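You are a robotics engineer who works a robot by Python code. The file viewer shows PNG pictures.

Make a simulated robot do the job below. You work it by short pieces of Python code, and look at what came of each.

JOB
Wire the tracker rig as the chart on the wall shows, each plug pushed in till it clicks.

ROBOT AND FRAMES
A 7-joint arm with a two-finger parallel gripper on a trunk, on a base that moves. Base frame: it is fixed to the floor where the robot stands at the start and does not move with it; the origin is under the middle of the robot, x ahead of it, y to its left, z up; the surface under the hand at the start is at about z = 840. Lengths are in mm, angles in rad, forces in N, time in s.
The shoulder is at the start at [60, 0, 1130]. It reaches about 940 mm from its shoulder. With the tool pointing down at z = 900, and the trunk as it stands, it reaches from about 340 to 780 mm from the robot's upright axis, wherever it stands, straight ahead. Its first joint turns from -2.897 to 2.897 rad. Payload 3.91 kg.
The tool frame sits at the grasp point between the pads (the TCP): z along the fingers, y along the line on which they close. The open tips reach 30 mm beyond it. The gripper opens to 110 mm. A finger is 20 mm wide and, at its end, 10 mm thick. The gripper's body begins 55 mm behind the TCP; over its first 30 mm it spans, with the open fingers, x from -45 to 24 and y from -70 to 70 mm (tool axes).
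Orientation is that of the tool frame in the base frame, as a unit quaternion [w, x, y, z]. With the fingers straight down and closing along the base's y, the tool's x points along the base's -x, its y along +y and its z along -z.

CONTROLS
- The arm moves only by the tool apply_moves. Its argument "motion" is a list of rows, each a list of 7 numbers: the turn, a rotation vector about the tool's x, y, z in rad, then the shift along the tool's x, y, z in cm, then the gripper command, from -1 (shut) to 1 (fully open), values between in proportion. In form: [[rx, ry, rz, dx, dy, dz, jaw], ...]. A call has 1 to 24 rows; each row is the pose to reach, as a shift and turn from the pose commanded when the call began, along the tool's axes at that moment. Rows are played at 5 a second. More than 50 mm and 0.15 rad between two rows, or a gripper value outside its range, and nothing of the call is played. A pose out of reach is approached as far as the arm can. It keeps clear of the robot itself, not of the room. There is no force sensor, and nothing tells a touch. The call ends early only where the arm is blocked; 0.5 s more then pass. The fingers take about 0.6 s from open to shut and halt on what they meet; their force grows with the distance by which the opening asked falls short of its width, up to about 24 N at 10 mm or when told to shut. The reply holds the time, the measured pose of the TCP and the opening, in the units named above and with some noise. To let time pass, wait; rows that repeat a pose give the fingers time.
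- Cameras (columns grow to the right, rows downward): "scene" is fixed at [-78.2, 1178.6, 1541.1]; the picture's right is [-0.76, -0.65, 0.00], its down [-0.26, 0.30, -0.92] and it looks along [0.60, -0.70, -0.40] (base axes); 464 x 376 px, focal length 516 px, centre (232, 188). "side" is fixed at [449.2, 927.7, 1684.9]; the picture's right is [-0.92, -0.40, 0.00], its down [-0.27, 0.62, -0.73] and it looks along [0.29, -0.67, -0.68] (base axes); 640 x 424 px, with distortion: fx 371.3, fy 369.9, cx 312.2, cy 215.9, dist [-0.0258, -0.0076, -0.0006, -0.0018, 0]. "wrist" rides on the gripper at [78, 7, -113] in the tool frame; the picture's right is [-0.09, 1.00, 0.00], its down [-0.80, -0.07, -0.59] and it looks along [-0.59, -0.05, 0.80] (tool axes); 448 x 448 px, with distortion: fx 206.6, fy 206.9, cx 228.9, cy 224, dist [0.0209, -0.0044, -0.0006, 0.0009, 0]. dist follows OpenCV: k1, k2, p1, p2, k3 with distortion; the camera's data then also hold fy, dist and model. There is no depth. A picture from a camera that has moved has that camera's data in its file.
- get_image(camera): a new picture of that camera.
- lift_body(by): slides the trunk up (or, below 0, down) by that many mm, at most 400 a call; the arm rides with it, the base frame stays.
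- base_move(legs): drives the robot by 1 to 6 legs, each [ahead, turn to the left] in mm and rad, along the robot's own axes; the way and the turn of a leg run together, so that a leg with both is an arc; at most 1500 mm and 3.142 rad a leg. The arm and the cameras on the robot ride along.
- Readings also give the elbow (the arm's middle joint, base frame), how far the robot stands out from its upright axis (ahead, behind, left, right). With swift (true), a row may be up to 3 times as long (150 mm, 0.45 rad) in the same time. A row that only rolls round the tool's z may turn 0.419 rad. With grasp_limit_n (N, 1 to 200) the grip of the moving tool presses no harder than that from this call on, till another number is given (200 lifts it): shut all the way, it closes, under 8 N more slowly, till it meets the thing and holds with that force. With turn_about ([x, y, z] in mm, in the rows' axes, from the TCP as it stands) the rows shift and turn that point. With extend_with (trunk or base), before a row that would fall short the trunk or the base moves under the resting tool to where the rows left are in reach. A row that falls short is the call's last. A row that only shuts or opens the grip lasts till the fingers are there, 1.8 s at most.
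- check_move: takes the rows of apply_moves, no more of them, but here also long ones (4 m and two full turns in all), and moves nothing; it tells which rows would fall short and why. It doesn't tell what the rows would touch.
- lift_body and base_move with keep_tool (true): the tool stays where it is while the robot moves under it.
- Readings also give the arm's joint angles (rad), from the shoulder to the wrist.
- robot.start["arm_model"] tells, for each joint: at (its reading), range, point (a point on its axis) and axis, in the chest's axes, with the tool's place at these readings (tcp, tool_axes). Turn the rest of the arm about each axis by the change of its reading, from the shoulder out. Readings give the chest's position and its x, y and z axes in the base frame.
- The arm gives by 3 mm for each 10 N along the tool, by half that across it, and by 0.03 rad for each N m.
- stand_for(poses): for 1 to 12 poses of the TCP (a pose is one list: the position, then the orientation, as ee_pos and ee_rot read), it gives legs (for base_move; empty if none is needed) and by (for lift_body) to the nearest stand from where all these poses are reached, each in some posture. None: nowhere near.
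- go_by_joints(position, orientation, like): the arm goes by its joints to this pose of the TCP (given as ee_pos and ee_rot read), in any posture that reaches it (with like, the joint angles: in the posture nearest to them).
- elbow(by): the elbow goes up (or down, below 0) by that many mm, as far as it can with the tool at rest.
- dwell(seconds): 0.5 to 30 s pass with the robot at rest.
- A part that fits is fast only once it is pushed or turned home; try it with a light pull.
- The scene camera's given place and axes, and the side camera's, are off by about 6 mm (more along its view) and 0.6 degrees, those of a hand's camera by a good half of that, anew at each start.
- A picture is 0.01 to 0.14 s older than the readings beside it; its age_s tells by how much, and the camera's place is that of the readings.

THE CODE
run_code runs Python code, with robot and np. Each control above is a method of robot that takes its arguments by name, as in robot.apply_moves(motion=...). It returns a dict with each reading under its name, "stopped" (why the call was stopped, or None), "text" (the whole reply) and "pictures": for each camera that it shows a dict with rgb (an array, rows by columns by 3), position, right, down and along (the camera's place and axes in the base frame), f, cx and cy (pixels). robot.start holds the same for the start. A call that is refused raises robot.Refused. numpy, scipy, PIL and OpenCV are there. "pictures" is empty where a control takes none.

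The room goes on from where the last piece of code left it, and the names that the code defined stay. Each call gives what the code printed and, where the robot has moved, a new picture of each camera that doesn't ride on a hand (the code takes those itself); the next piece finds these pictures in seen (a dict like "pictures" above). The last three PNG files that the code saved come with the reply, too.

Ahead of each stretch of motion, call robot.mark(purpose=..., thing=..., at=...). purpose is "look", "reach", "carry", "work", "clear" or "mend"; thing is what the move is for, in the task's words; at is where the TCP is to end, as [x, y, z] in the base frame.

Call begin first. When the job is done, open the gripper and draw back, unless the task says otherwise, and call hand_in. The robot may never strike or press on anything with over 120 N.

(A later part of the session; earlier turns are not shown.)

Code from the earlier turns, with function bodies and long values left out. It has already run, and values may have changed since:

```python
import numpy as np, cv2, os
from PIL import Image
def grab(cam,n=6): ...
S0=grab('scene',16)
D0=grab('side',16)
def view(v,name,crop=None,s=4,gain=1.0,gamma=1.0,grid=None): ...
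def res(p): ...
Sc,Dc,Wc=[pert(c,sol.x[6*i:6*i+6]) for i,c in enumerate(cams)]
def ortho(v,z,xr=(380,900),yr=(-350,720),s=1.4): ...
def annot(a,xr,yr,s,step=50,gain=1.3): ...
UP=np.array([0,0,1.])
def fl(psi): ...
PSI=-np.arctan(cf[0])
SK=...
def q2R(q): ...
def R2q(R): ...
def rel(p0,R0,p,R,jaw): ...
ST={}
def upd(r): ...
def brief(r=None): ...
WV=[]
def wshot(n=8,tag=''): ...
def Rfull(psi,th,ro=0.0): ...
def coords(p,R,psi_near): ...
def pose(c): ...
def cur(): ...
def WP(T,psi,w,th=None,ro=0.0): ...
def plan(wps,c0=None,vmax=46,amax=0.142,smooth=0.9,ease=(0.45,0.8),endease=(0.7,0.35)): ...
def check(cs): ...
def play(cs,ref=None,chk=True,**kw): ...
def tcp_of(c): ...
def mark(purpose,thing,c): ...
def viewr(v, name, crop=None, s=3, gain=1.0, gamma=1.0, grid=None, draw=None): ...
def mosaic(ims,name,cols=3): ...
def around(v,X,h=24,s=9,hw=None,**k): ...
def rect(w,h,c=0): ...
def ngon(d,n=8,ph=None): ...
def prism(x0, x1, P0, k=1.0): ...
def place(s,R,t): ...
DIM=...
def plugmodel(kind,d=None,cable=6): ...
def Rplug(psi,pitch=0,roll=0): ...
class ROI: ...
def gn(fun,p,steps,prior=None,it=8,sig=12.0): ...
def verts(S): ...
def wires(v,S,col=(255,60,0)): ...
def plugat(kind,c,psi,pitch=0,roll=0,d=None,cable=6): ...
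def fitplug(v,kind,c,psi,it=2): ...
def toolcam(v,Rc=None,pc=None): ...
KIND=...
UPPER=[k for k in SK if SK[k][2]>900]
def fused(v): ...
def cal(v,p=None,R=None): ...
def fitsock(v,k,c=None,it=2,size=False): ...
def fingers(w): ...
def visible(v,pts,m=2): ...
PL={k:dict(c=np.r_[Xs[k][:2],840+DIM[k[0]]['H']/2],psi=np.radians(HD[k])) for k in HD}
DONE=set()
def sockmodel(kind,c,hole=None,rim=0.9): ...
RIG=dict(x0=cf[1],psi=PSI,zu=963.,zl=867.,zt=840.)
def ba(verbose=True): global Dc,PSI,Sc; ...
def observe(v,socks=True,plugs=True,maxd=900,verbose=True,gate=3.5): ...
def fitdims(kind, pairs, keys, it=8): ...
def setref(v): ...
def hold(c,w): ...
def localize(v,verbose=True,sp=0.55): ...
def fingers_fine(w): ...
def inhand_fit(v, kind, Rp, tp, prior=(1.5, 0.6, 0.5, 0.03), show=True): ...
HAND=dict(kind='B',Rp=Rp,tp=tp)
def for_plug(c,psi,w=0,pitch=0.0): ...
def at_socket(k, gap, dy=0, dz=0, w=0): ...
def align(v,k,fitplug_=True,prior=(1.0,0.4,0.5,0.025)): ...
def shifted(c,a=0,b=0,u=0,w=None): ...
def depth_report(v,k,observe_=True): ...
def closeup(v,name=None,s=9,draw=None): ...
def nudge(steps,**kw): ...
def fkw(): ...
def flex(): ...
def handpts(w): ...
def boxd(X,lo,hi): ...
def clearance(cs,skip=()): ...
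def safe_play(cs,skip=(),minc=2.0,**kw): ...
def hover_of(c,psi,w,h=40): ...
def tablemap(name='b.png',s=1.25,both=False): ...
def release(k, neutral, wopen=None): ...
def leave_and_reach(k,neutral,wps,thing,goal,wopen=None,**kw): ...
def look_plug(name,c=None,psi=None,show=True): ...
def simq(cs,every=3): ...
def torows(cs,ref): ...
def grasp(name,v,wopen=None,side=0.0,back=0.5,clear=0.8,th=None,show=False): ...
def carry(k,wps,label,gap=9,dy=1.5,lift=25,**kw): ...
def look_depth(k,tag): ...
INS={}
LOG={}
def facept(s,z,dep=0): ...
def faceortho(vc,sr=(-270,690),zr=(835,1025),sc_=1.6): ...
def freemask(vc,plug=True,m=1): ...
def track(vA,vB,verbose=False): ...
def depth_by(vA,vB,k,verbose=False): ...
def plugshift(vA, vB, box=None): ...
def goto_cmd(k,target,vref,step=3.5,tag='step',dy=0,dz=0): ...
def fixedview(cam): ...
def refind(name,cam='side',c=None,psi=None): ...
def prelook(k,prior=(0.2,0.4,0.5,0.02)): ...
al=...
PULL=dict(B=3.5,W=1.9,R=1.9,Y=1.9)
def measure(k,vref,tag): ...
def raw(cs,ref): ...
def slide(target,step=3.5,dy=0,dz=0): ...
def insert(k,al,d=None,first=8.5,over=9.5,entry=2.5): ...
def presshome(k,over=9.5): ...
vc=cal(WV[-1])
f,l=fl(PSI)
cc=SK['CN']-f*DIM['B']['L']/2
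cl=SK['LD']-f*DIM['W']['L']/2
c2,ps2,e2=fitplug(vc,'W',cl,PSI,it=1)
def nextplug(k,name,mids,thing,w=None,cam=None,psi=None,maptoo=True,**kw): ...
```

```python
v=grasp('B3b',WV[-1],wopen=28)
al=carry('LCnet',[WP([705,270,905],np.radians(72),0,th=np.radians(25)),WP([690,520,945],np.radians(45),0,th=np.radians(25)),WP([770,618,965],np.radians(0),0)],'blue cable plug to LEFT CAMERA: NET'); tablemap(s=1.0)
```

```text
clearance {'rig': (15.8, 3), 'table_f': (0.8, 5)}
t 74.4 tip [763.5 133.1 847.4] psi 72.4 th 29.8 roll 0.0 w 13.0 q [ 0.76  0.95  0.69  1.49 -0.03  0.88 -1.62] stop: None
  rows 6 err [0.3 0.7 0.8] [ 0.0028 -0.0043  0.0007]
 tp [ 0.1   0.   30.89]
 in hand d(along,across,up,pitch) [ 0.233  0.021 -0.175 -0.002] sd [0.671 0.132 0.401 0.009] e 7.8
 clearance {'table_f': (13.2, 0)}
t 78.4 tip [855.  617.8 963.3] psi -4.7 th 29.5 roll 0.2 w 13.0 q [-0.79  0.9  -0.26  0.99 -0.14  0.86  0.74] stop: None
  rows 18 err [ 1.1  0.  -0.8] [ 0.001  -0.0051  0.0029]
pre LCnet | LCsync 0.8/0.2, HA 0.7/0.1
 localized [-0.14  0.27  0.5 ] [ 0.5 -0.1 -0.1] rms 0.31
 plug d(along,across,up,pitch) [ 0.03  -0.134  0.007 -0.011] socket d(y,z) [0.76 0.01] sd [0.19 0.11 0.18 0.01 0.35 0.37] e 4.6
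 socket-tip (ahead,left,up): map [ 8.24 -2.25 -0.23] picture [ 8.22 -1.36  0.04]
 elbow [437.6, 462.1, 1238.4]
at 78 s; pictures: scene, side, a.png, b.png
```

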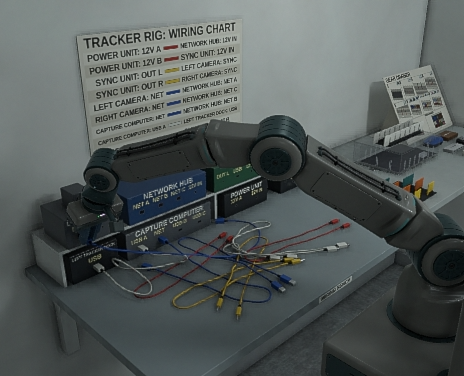

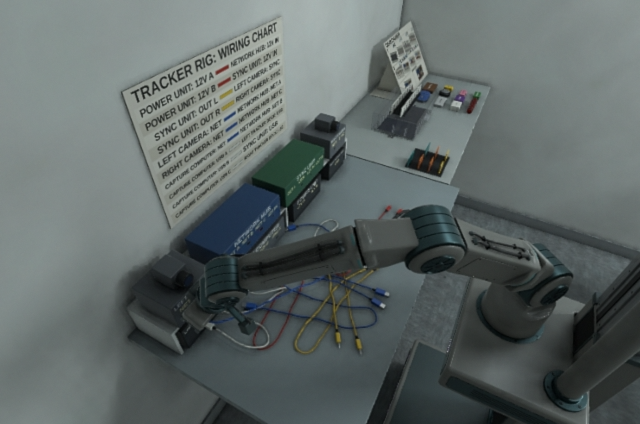

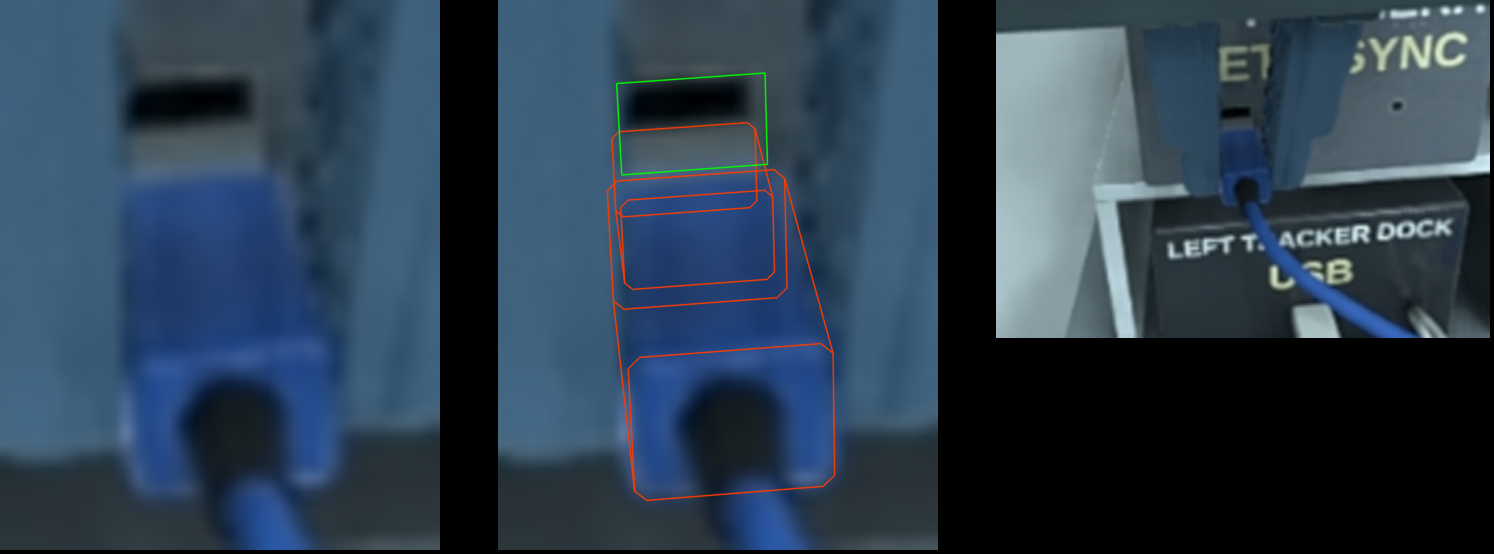

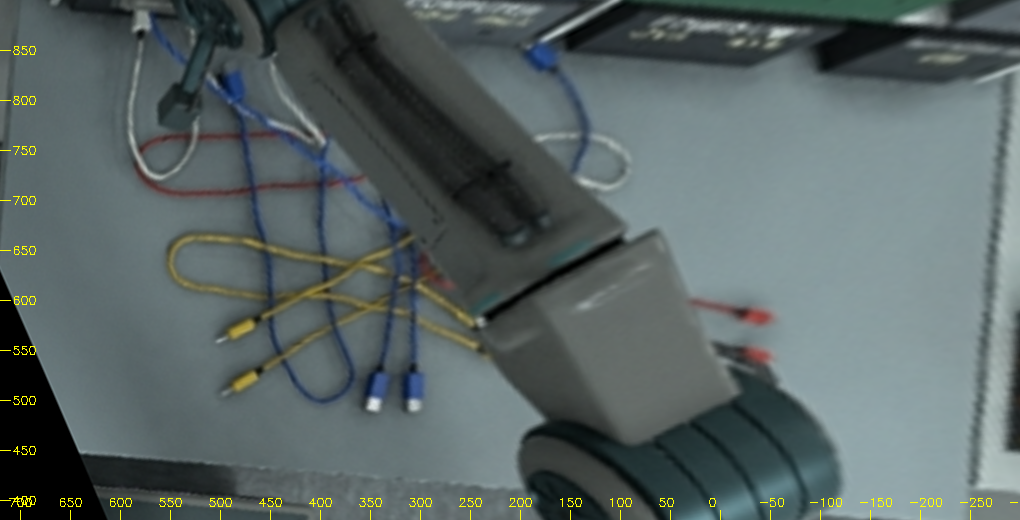

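```python
S1=grab('scene',8); D1=grab('side',8)
view(S1,'a.png',(150,195,360,330),7,1.6,0.85,10)
v=WV[-1]; viewr(v,'b.png',(0,0,300,260),4.5,1.2,0.9,20)
vv=dict(Sc); vv['f32']=S1['f32']; Image.fromarray(annot(ortho(vv,845,(400,900),(-120,520),2.0),(400,900),(-120,520),2.0,50,1.5)).save('c.png')
```

```text
at 78 s; pictures: a.png, b.png, c.png
```

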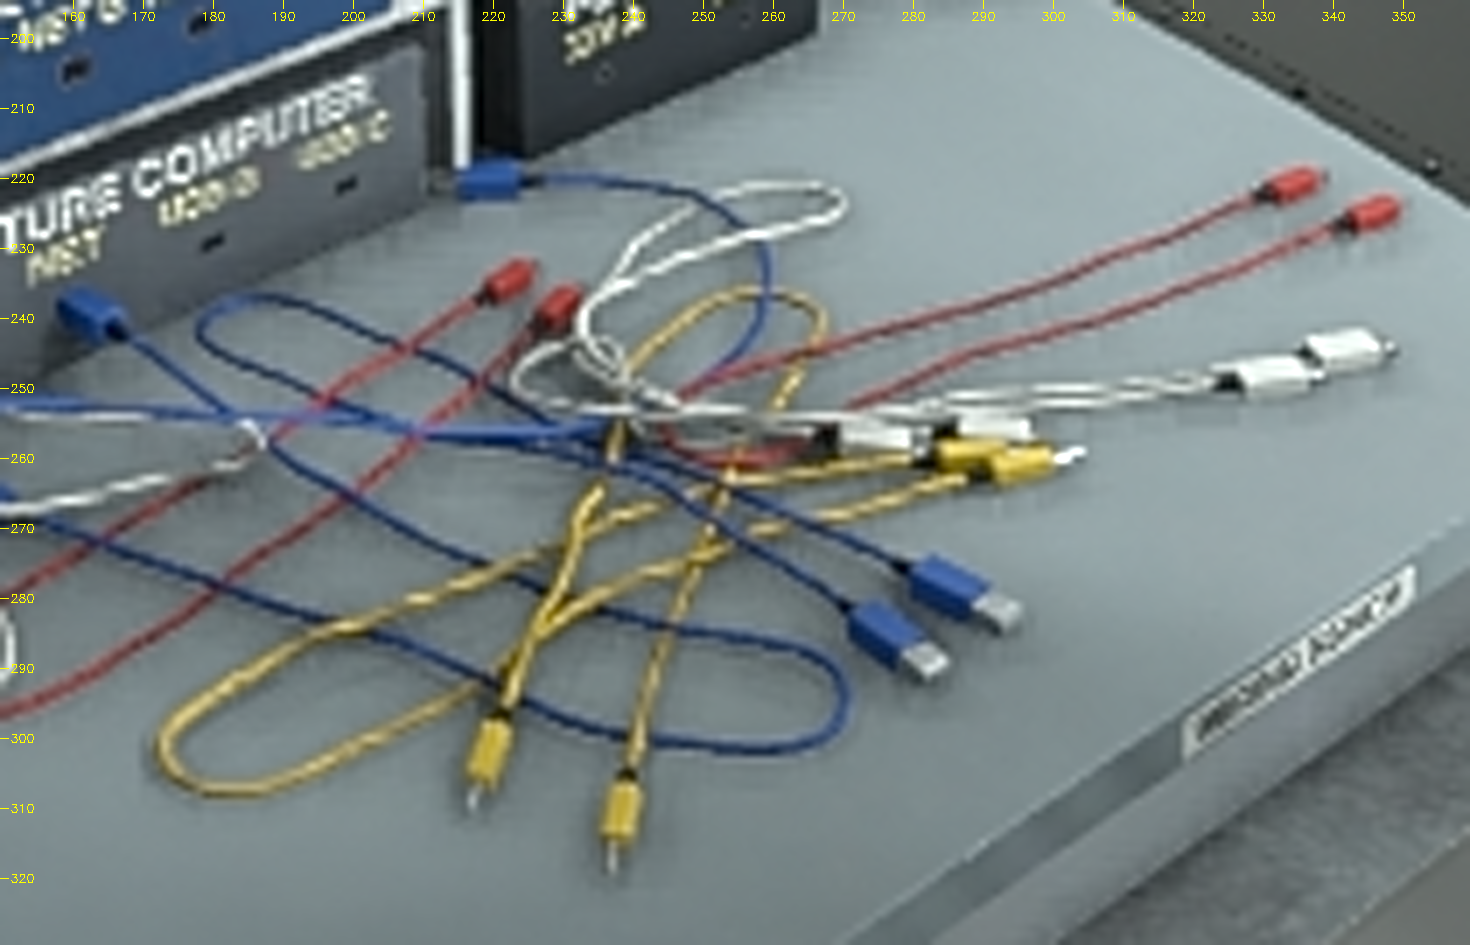

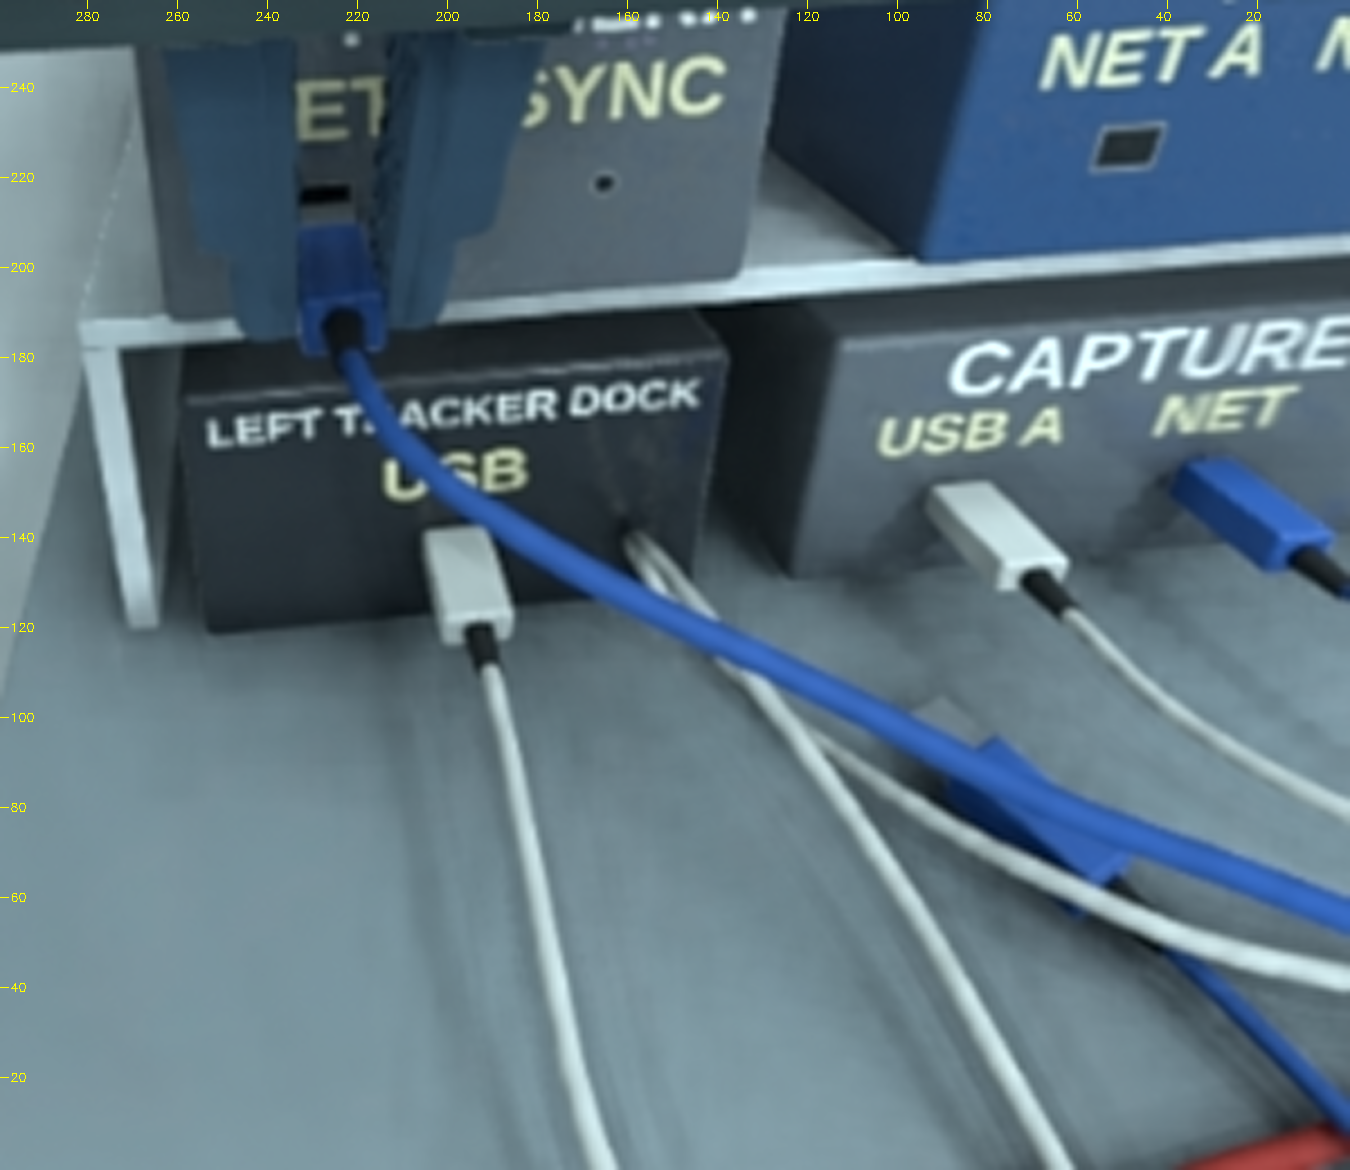

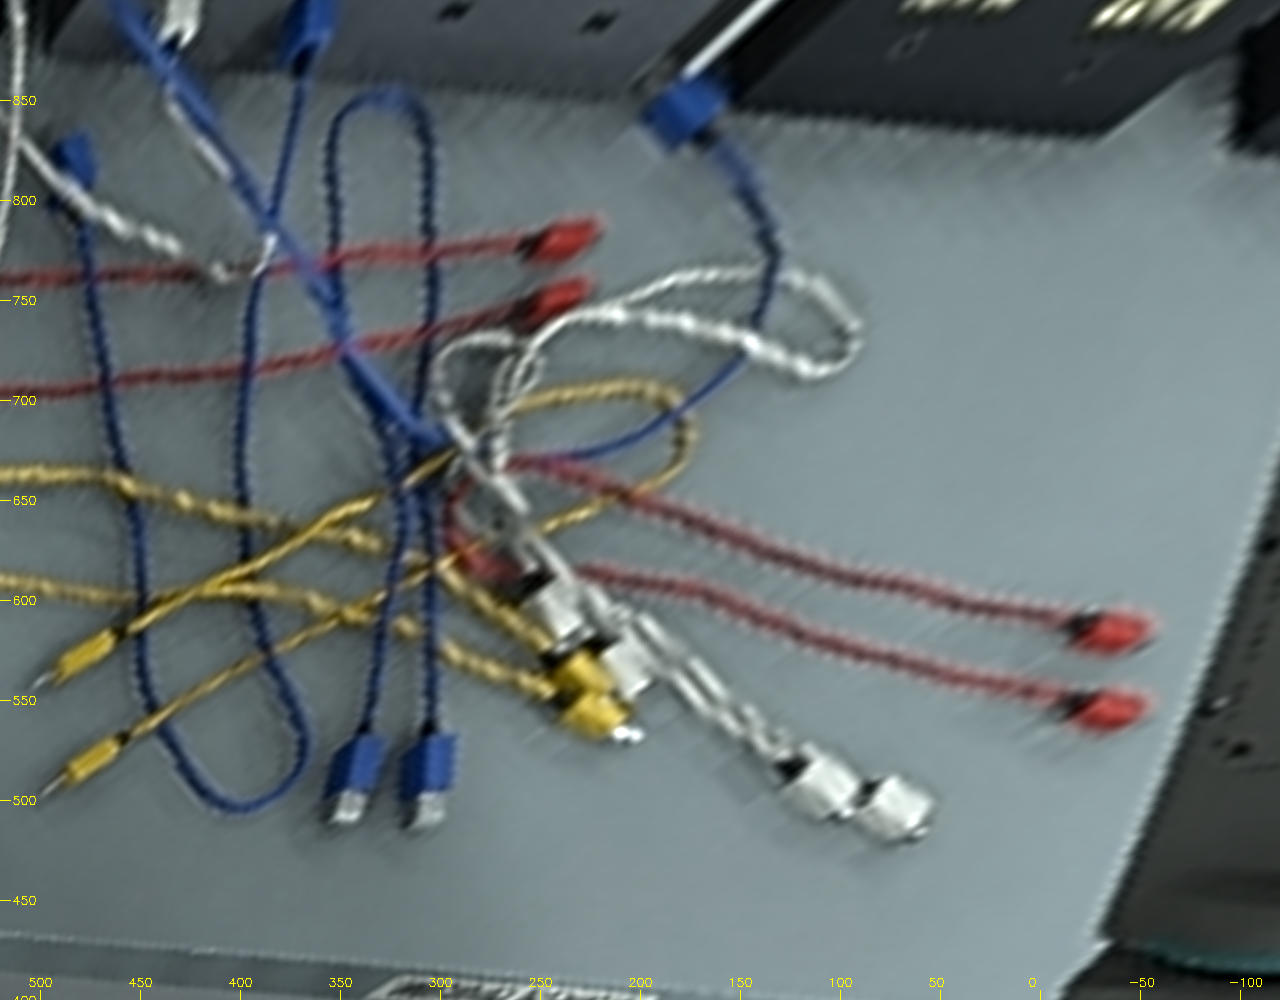

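```python
PAT=dict(LCnet=410,LCsync=350,HA=235,HB=175,HC=115,H12=55,SL=-50,SU=-110,S12=-170,SR=-230,RCnet=-345,RCsync=-405,LD=380,CA=250,CN=185,CB=115,CC=45,PA=-110,PB=-200,RD=-375)
for k in SK: SK[k]=facept(207.75+PAT[k],RIG['zu'] if k in UPPER else RIG['zl'])
v=WV[-1]; observe(v,plugs=False,maxd=340); localize(v)
al=align(v,'LCnet',prior=(0.2,0.4,0.5,0.02)); al['v']=v; mosaic(al['ims'],'b.png',2)
```

```text
pre LCnet | LCsync 0.5/0.2, HA 0.6/0.1
 localized [0.2  0.38 0.31] [ 0.2 -0.1 -0.3] rms 0.12
 plug d(along,across,up,pitch) [ 0.011 -0.115  0.023 -0.01 ] socket d(y,z) [ 0.12 -0.12] sd [0.19 0.11 0.18 0.01 0.42 0.38] e 4.4
 socket-tip (ahead,left,up): map [ 7.88 -0.18 -0.01] picture [7.87 0.06 0.09]
at 78 s; pictures: b.png
```

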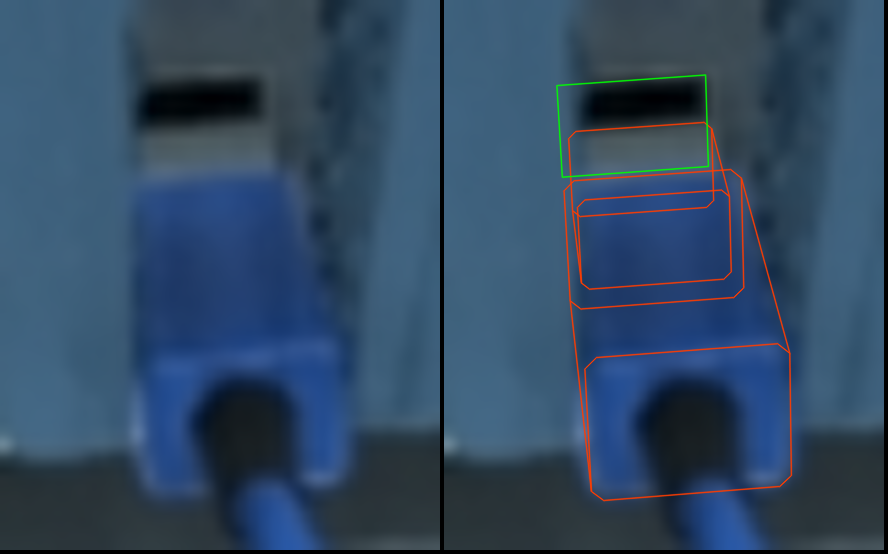

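```python
insert('LCnet',al)
u=WV[2]; viewr(u,'b.png',(190,105,345,235),9,1.25,0.9,10);
```

```text
correction [ 7.88 -0.06  0.04]
 in cmd 8.5 depth 4.68 (of 12.0) lag 3.8 left 0.21 up 0.89 | read [-3.2 -0.3  0.4] [-7. -3. -5.] plug px [0.19 0.08] 0.15 w 13.0 
 home cmd 21.0 depth 10.06 (of 12.0) lag 10.9 left 0.32 up 0.83 | read [-10.   -0.1   0.6] [ -6. -21.  -8.] plug px [ 0.11 -0.05] 0.13 w 13.0 
 pull cmd 6.6 depth 9.90 (of 12.0) lag -3.3 left 0.19 up 0.91 | read [3.4 0.  1.2] [-4. 10.  1.] plug px [ 0.12 -0.06] 0.12 w 13.0 
 CHECK IT
at 82 s; pictures: scene, side, a.png, b.png
```

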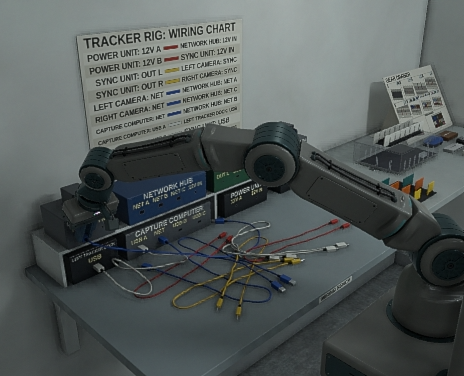

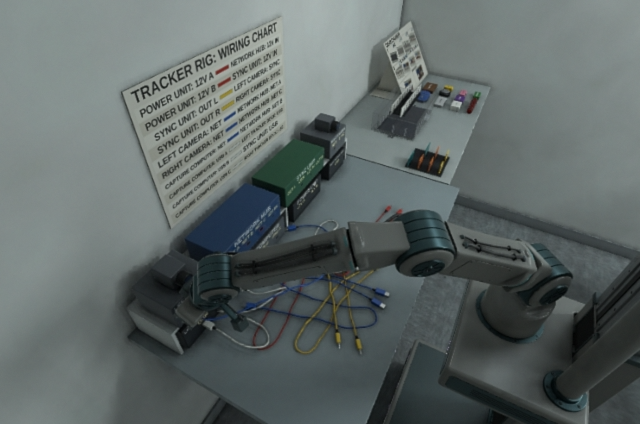

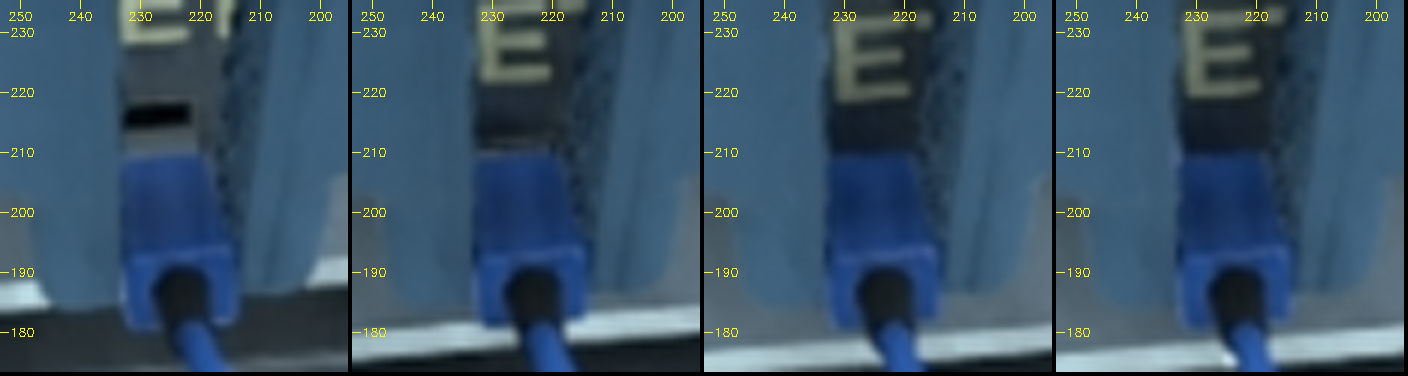

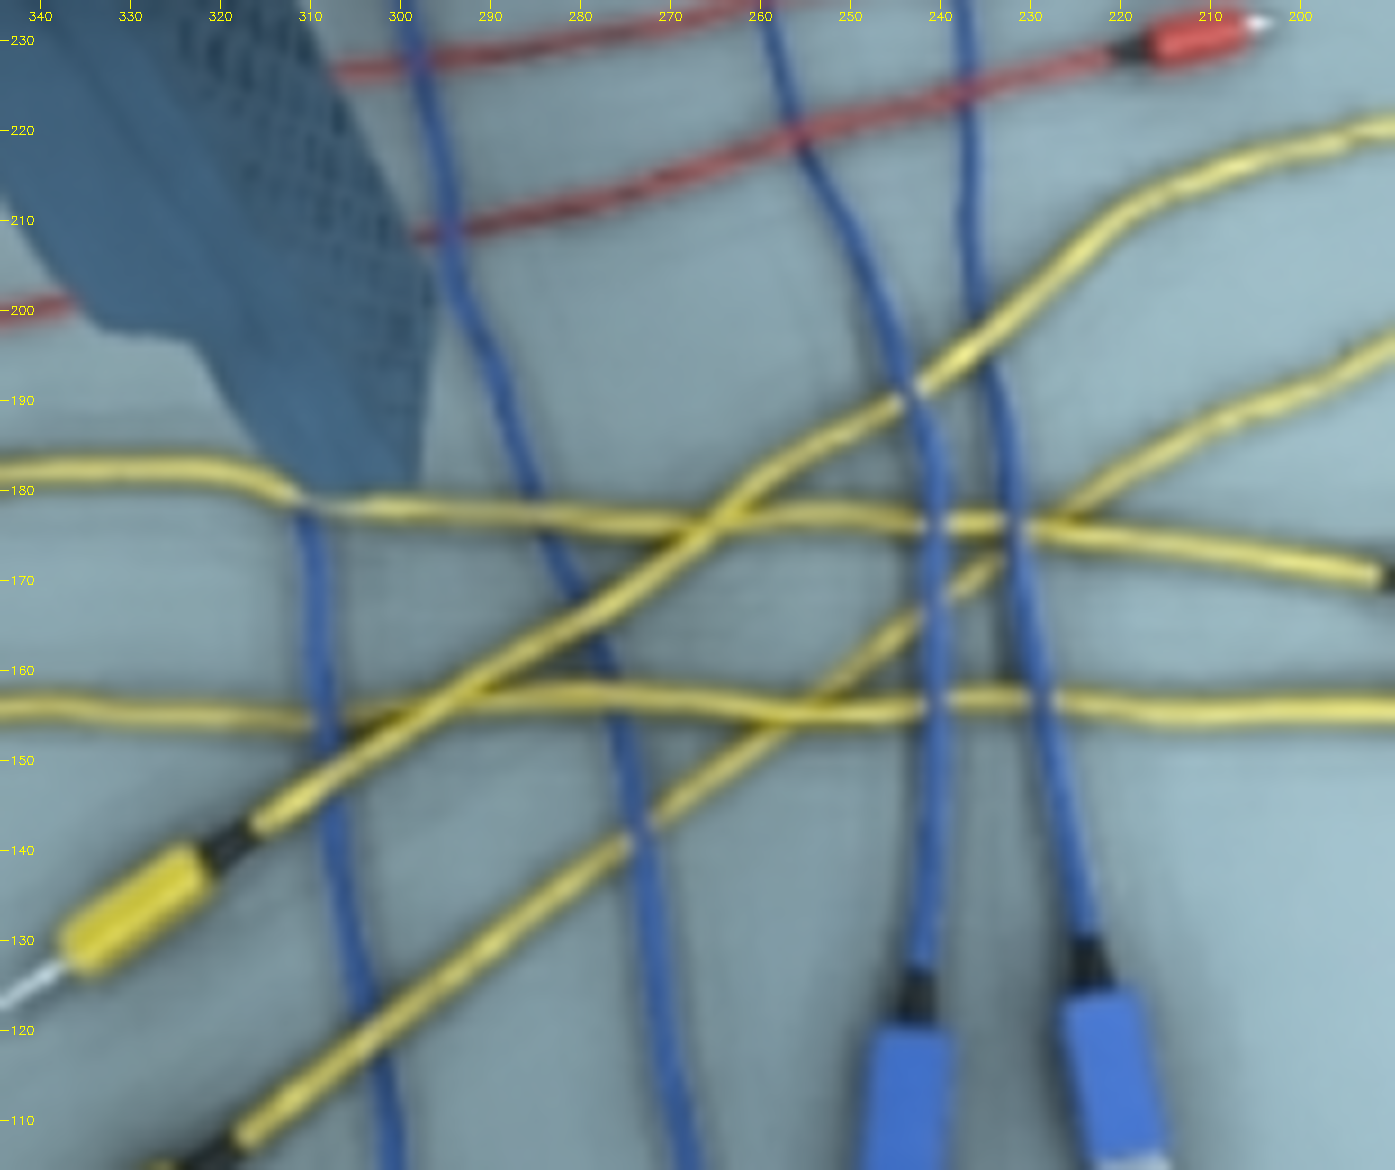

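```python
DONE.add('LCnet')
lk=WP([655,300,945],PSI,28,th=0.0)
first,ref,n,up_=release('LCnet',INS['neutral'])
out=plan([up_,WP([770,560,1005],PSI,28,th=np.radians(20)),WP([665,400,975],PSI,28,th=np.radians(5)),lk],c0=n,ease=(0.3,0.6)); print(clearance(out,('LCnet',)),check(out))
mark('clear','blue cable plug',n); play(first,ref=ref,chk=False)
mark('look','crossed cables',lk); play(out,ref=pose(n),chk=False)
v=wshot(16,'heap1'); vc=cal(v)
def topview(vc,name,xr,yr,s,z=844,gain=1.25):
    a=annot(ortho(vc,z,xr,yr,s),xr,yr,s,25,gain)
    if name: Image.fromarray(a).save(name)
    return a
topview(vc,'a.png',(460,800),(40,520),3.2); viewr(v,'b.png',(0,0,448,270),3,1.2,0.9); tablemap('c.png',s=1.4)
```

```text
{'rig': (13.8, 0)} every row is in reach
t 83.1 tip [874.4 615.5 965.1] psi -4.9 th 29.9 roll -0.2 w 27.9 q [-0.76  0.96 -0.25  0.88 -0.14  0.9   0.73] stop: None
  rows 2 err [ 1.3 -1.5  0.9] [-0.003   0.0035 -0.0039]
t 85.9 tip [656.2 301.4 944.2] psi -4.9 th 0.2 roll -0.2 w 27.9 q [-0.32  0.37 -0.18  1.89  0.08  0.89  0.1 ] stop: None
  rows 12 err [ 1.2  1.4 -0.8] [-0.0031  0.0042 -0.0038]
at 86 s; pictures: scene, side, a.png, b.png, c.png
```

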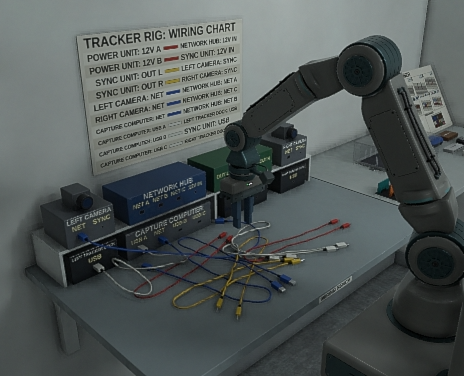

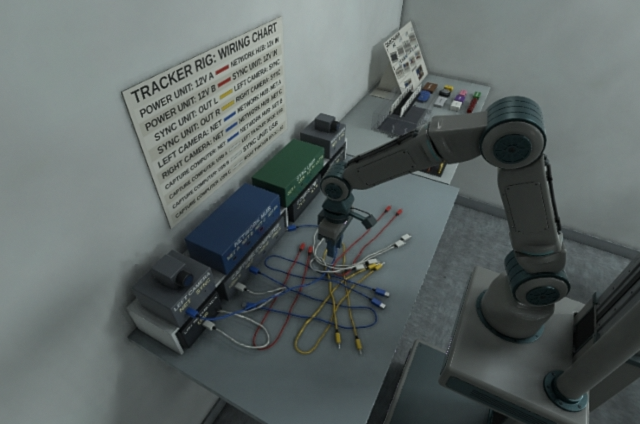

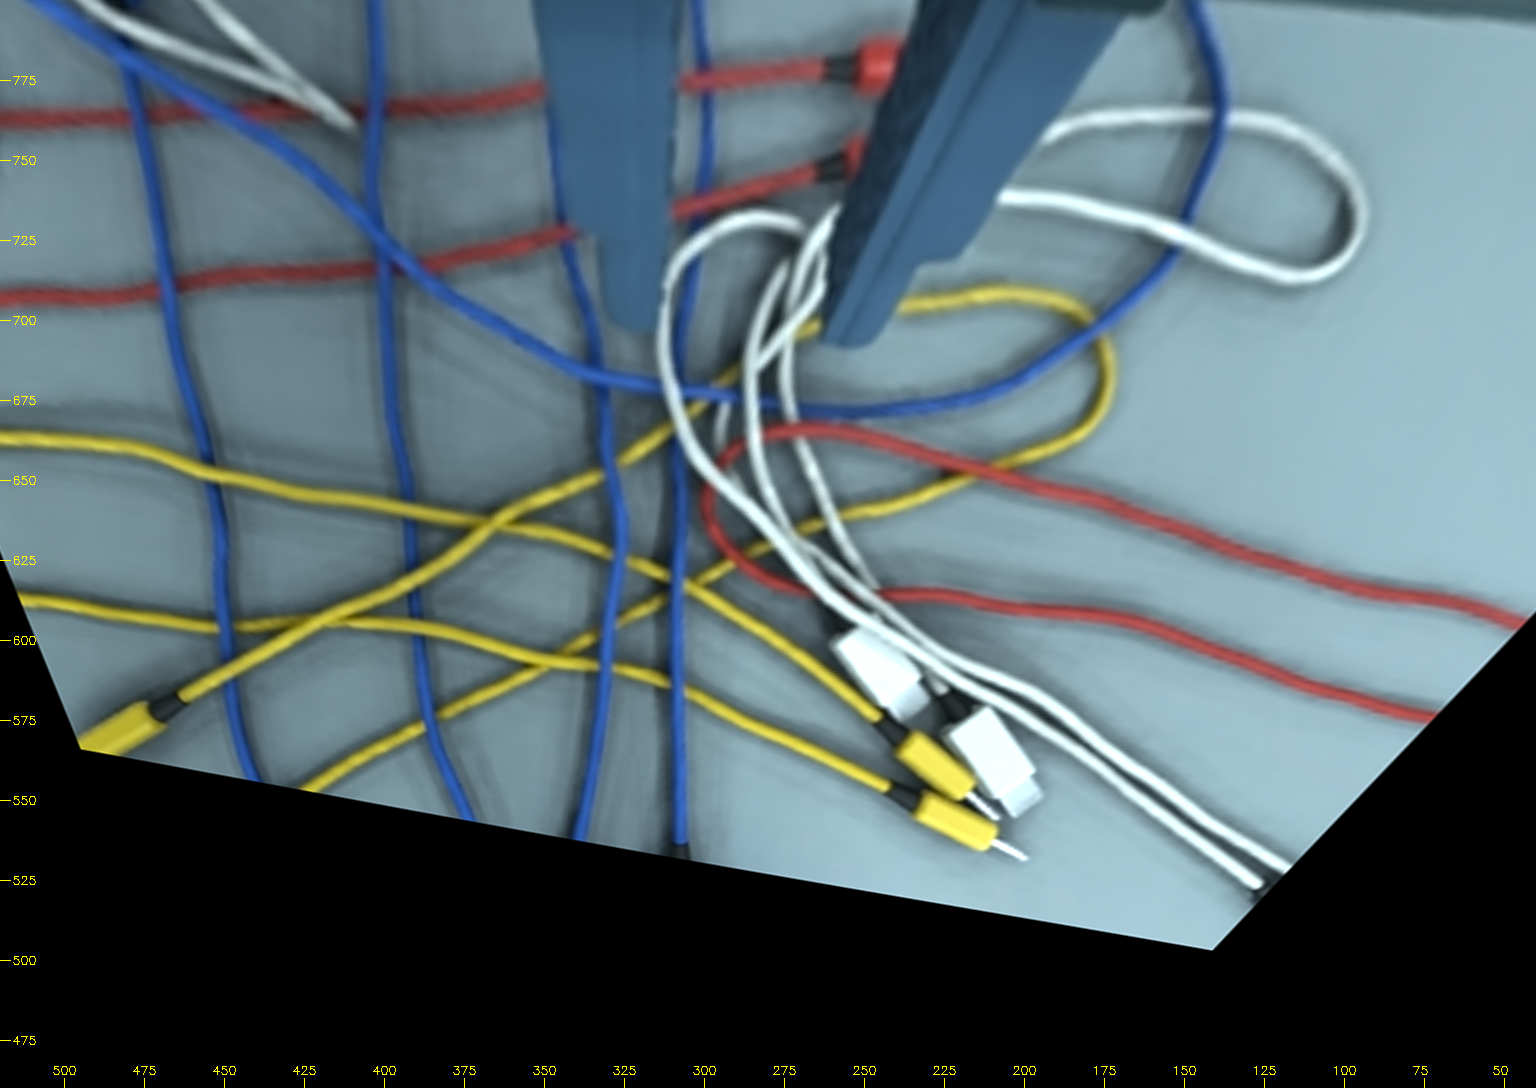

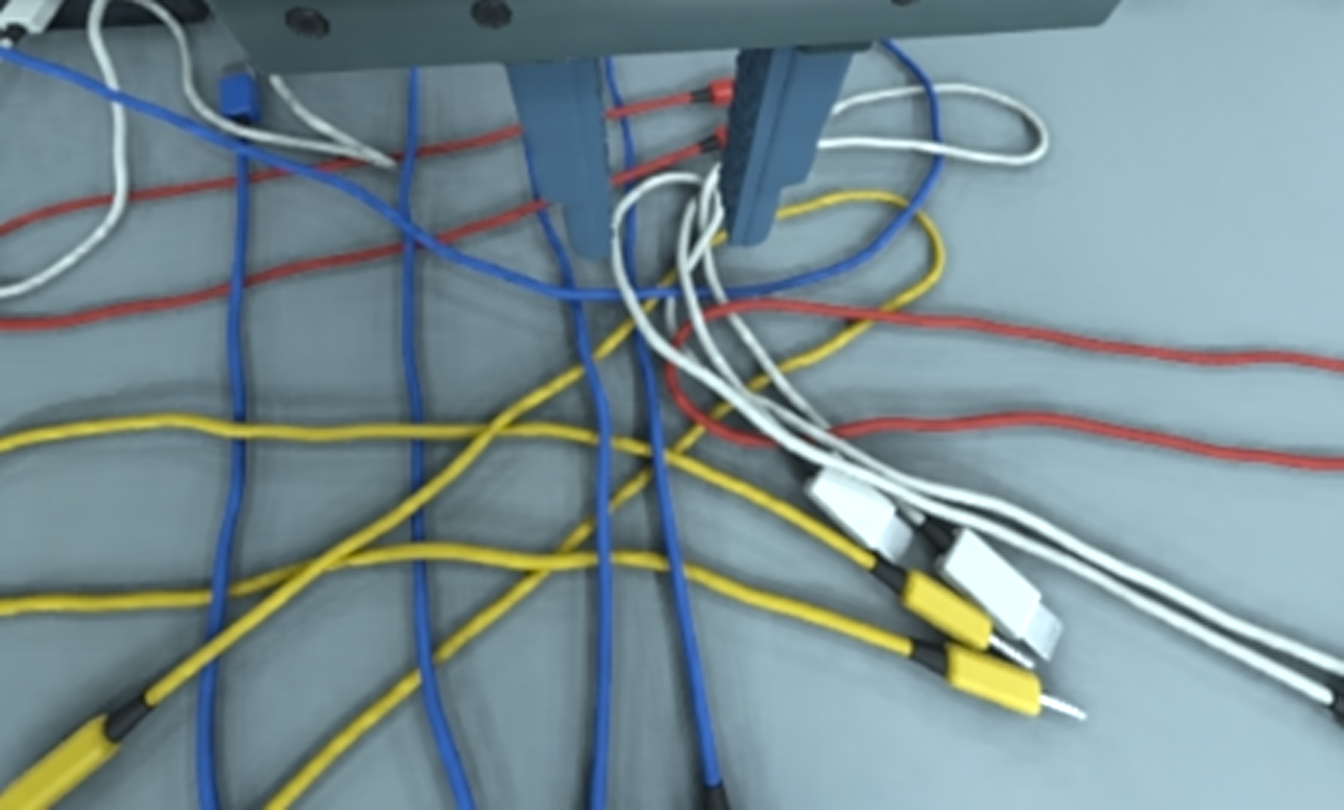

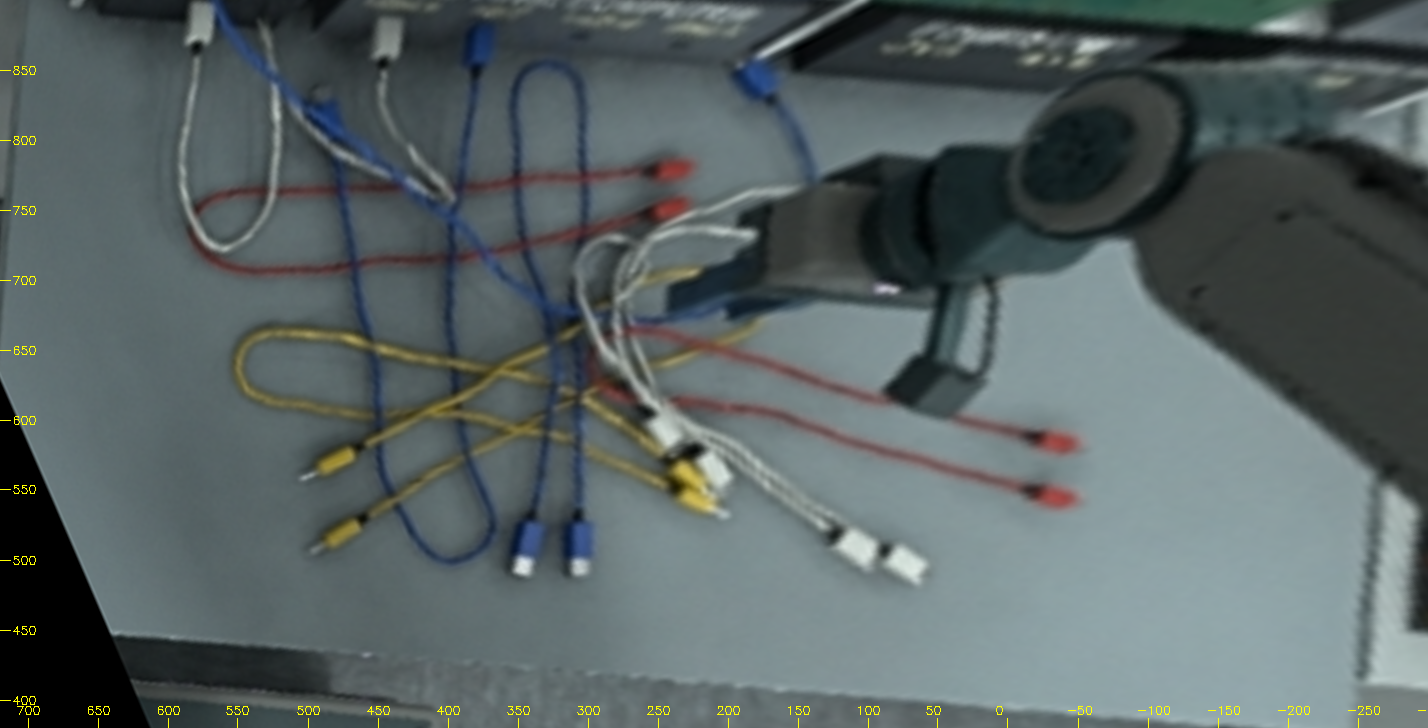

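```python
v=WV[-1]; vb=grab('wrist',24); v['f32']=(v['f32']*16+vb['f32']*24)/40
def sharp(v,a=1.0,sg=1.2):
    o=dict(v); f=v['f32']; o['f32']=f+a*(f-cv2.GaussianBlur(f,(0,0),sg)); return o
viewr(sharp(v),'a.png',(140,85,255,225),9,1.0,1.15,10)
S1=grab('scene',8); D1=grab('side',8)
mosaic([view(sharp(D1),None,(300,222,385,285),10,1.3,1,10),view(sharp(S1,0.3),None,(212,212,297,275),10,1.4,1,10)],'b.png',2)
mosaic([view(sharp(S0,0.3),None,(262,176,352,222),9,1.3,1,10),view(sharp(D0),None,(322,155,402,212),9,1.2,1,10),viewr(sharp(WV[1]),None,(90,215,190,275),8,1.1,1),viewr(sharp(WV[2]),None,(5,180,115,272),7,1.0,1)],'c.png',2)
```

```text
at 86 s; pictures: a.png, b.png, c.png
```

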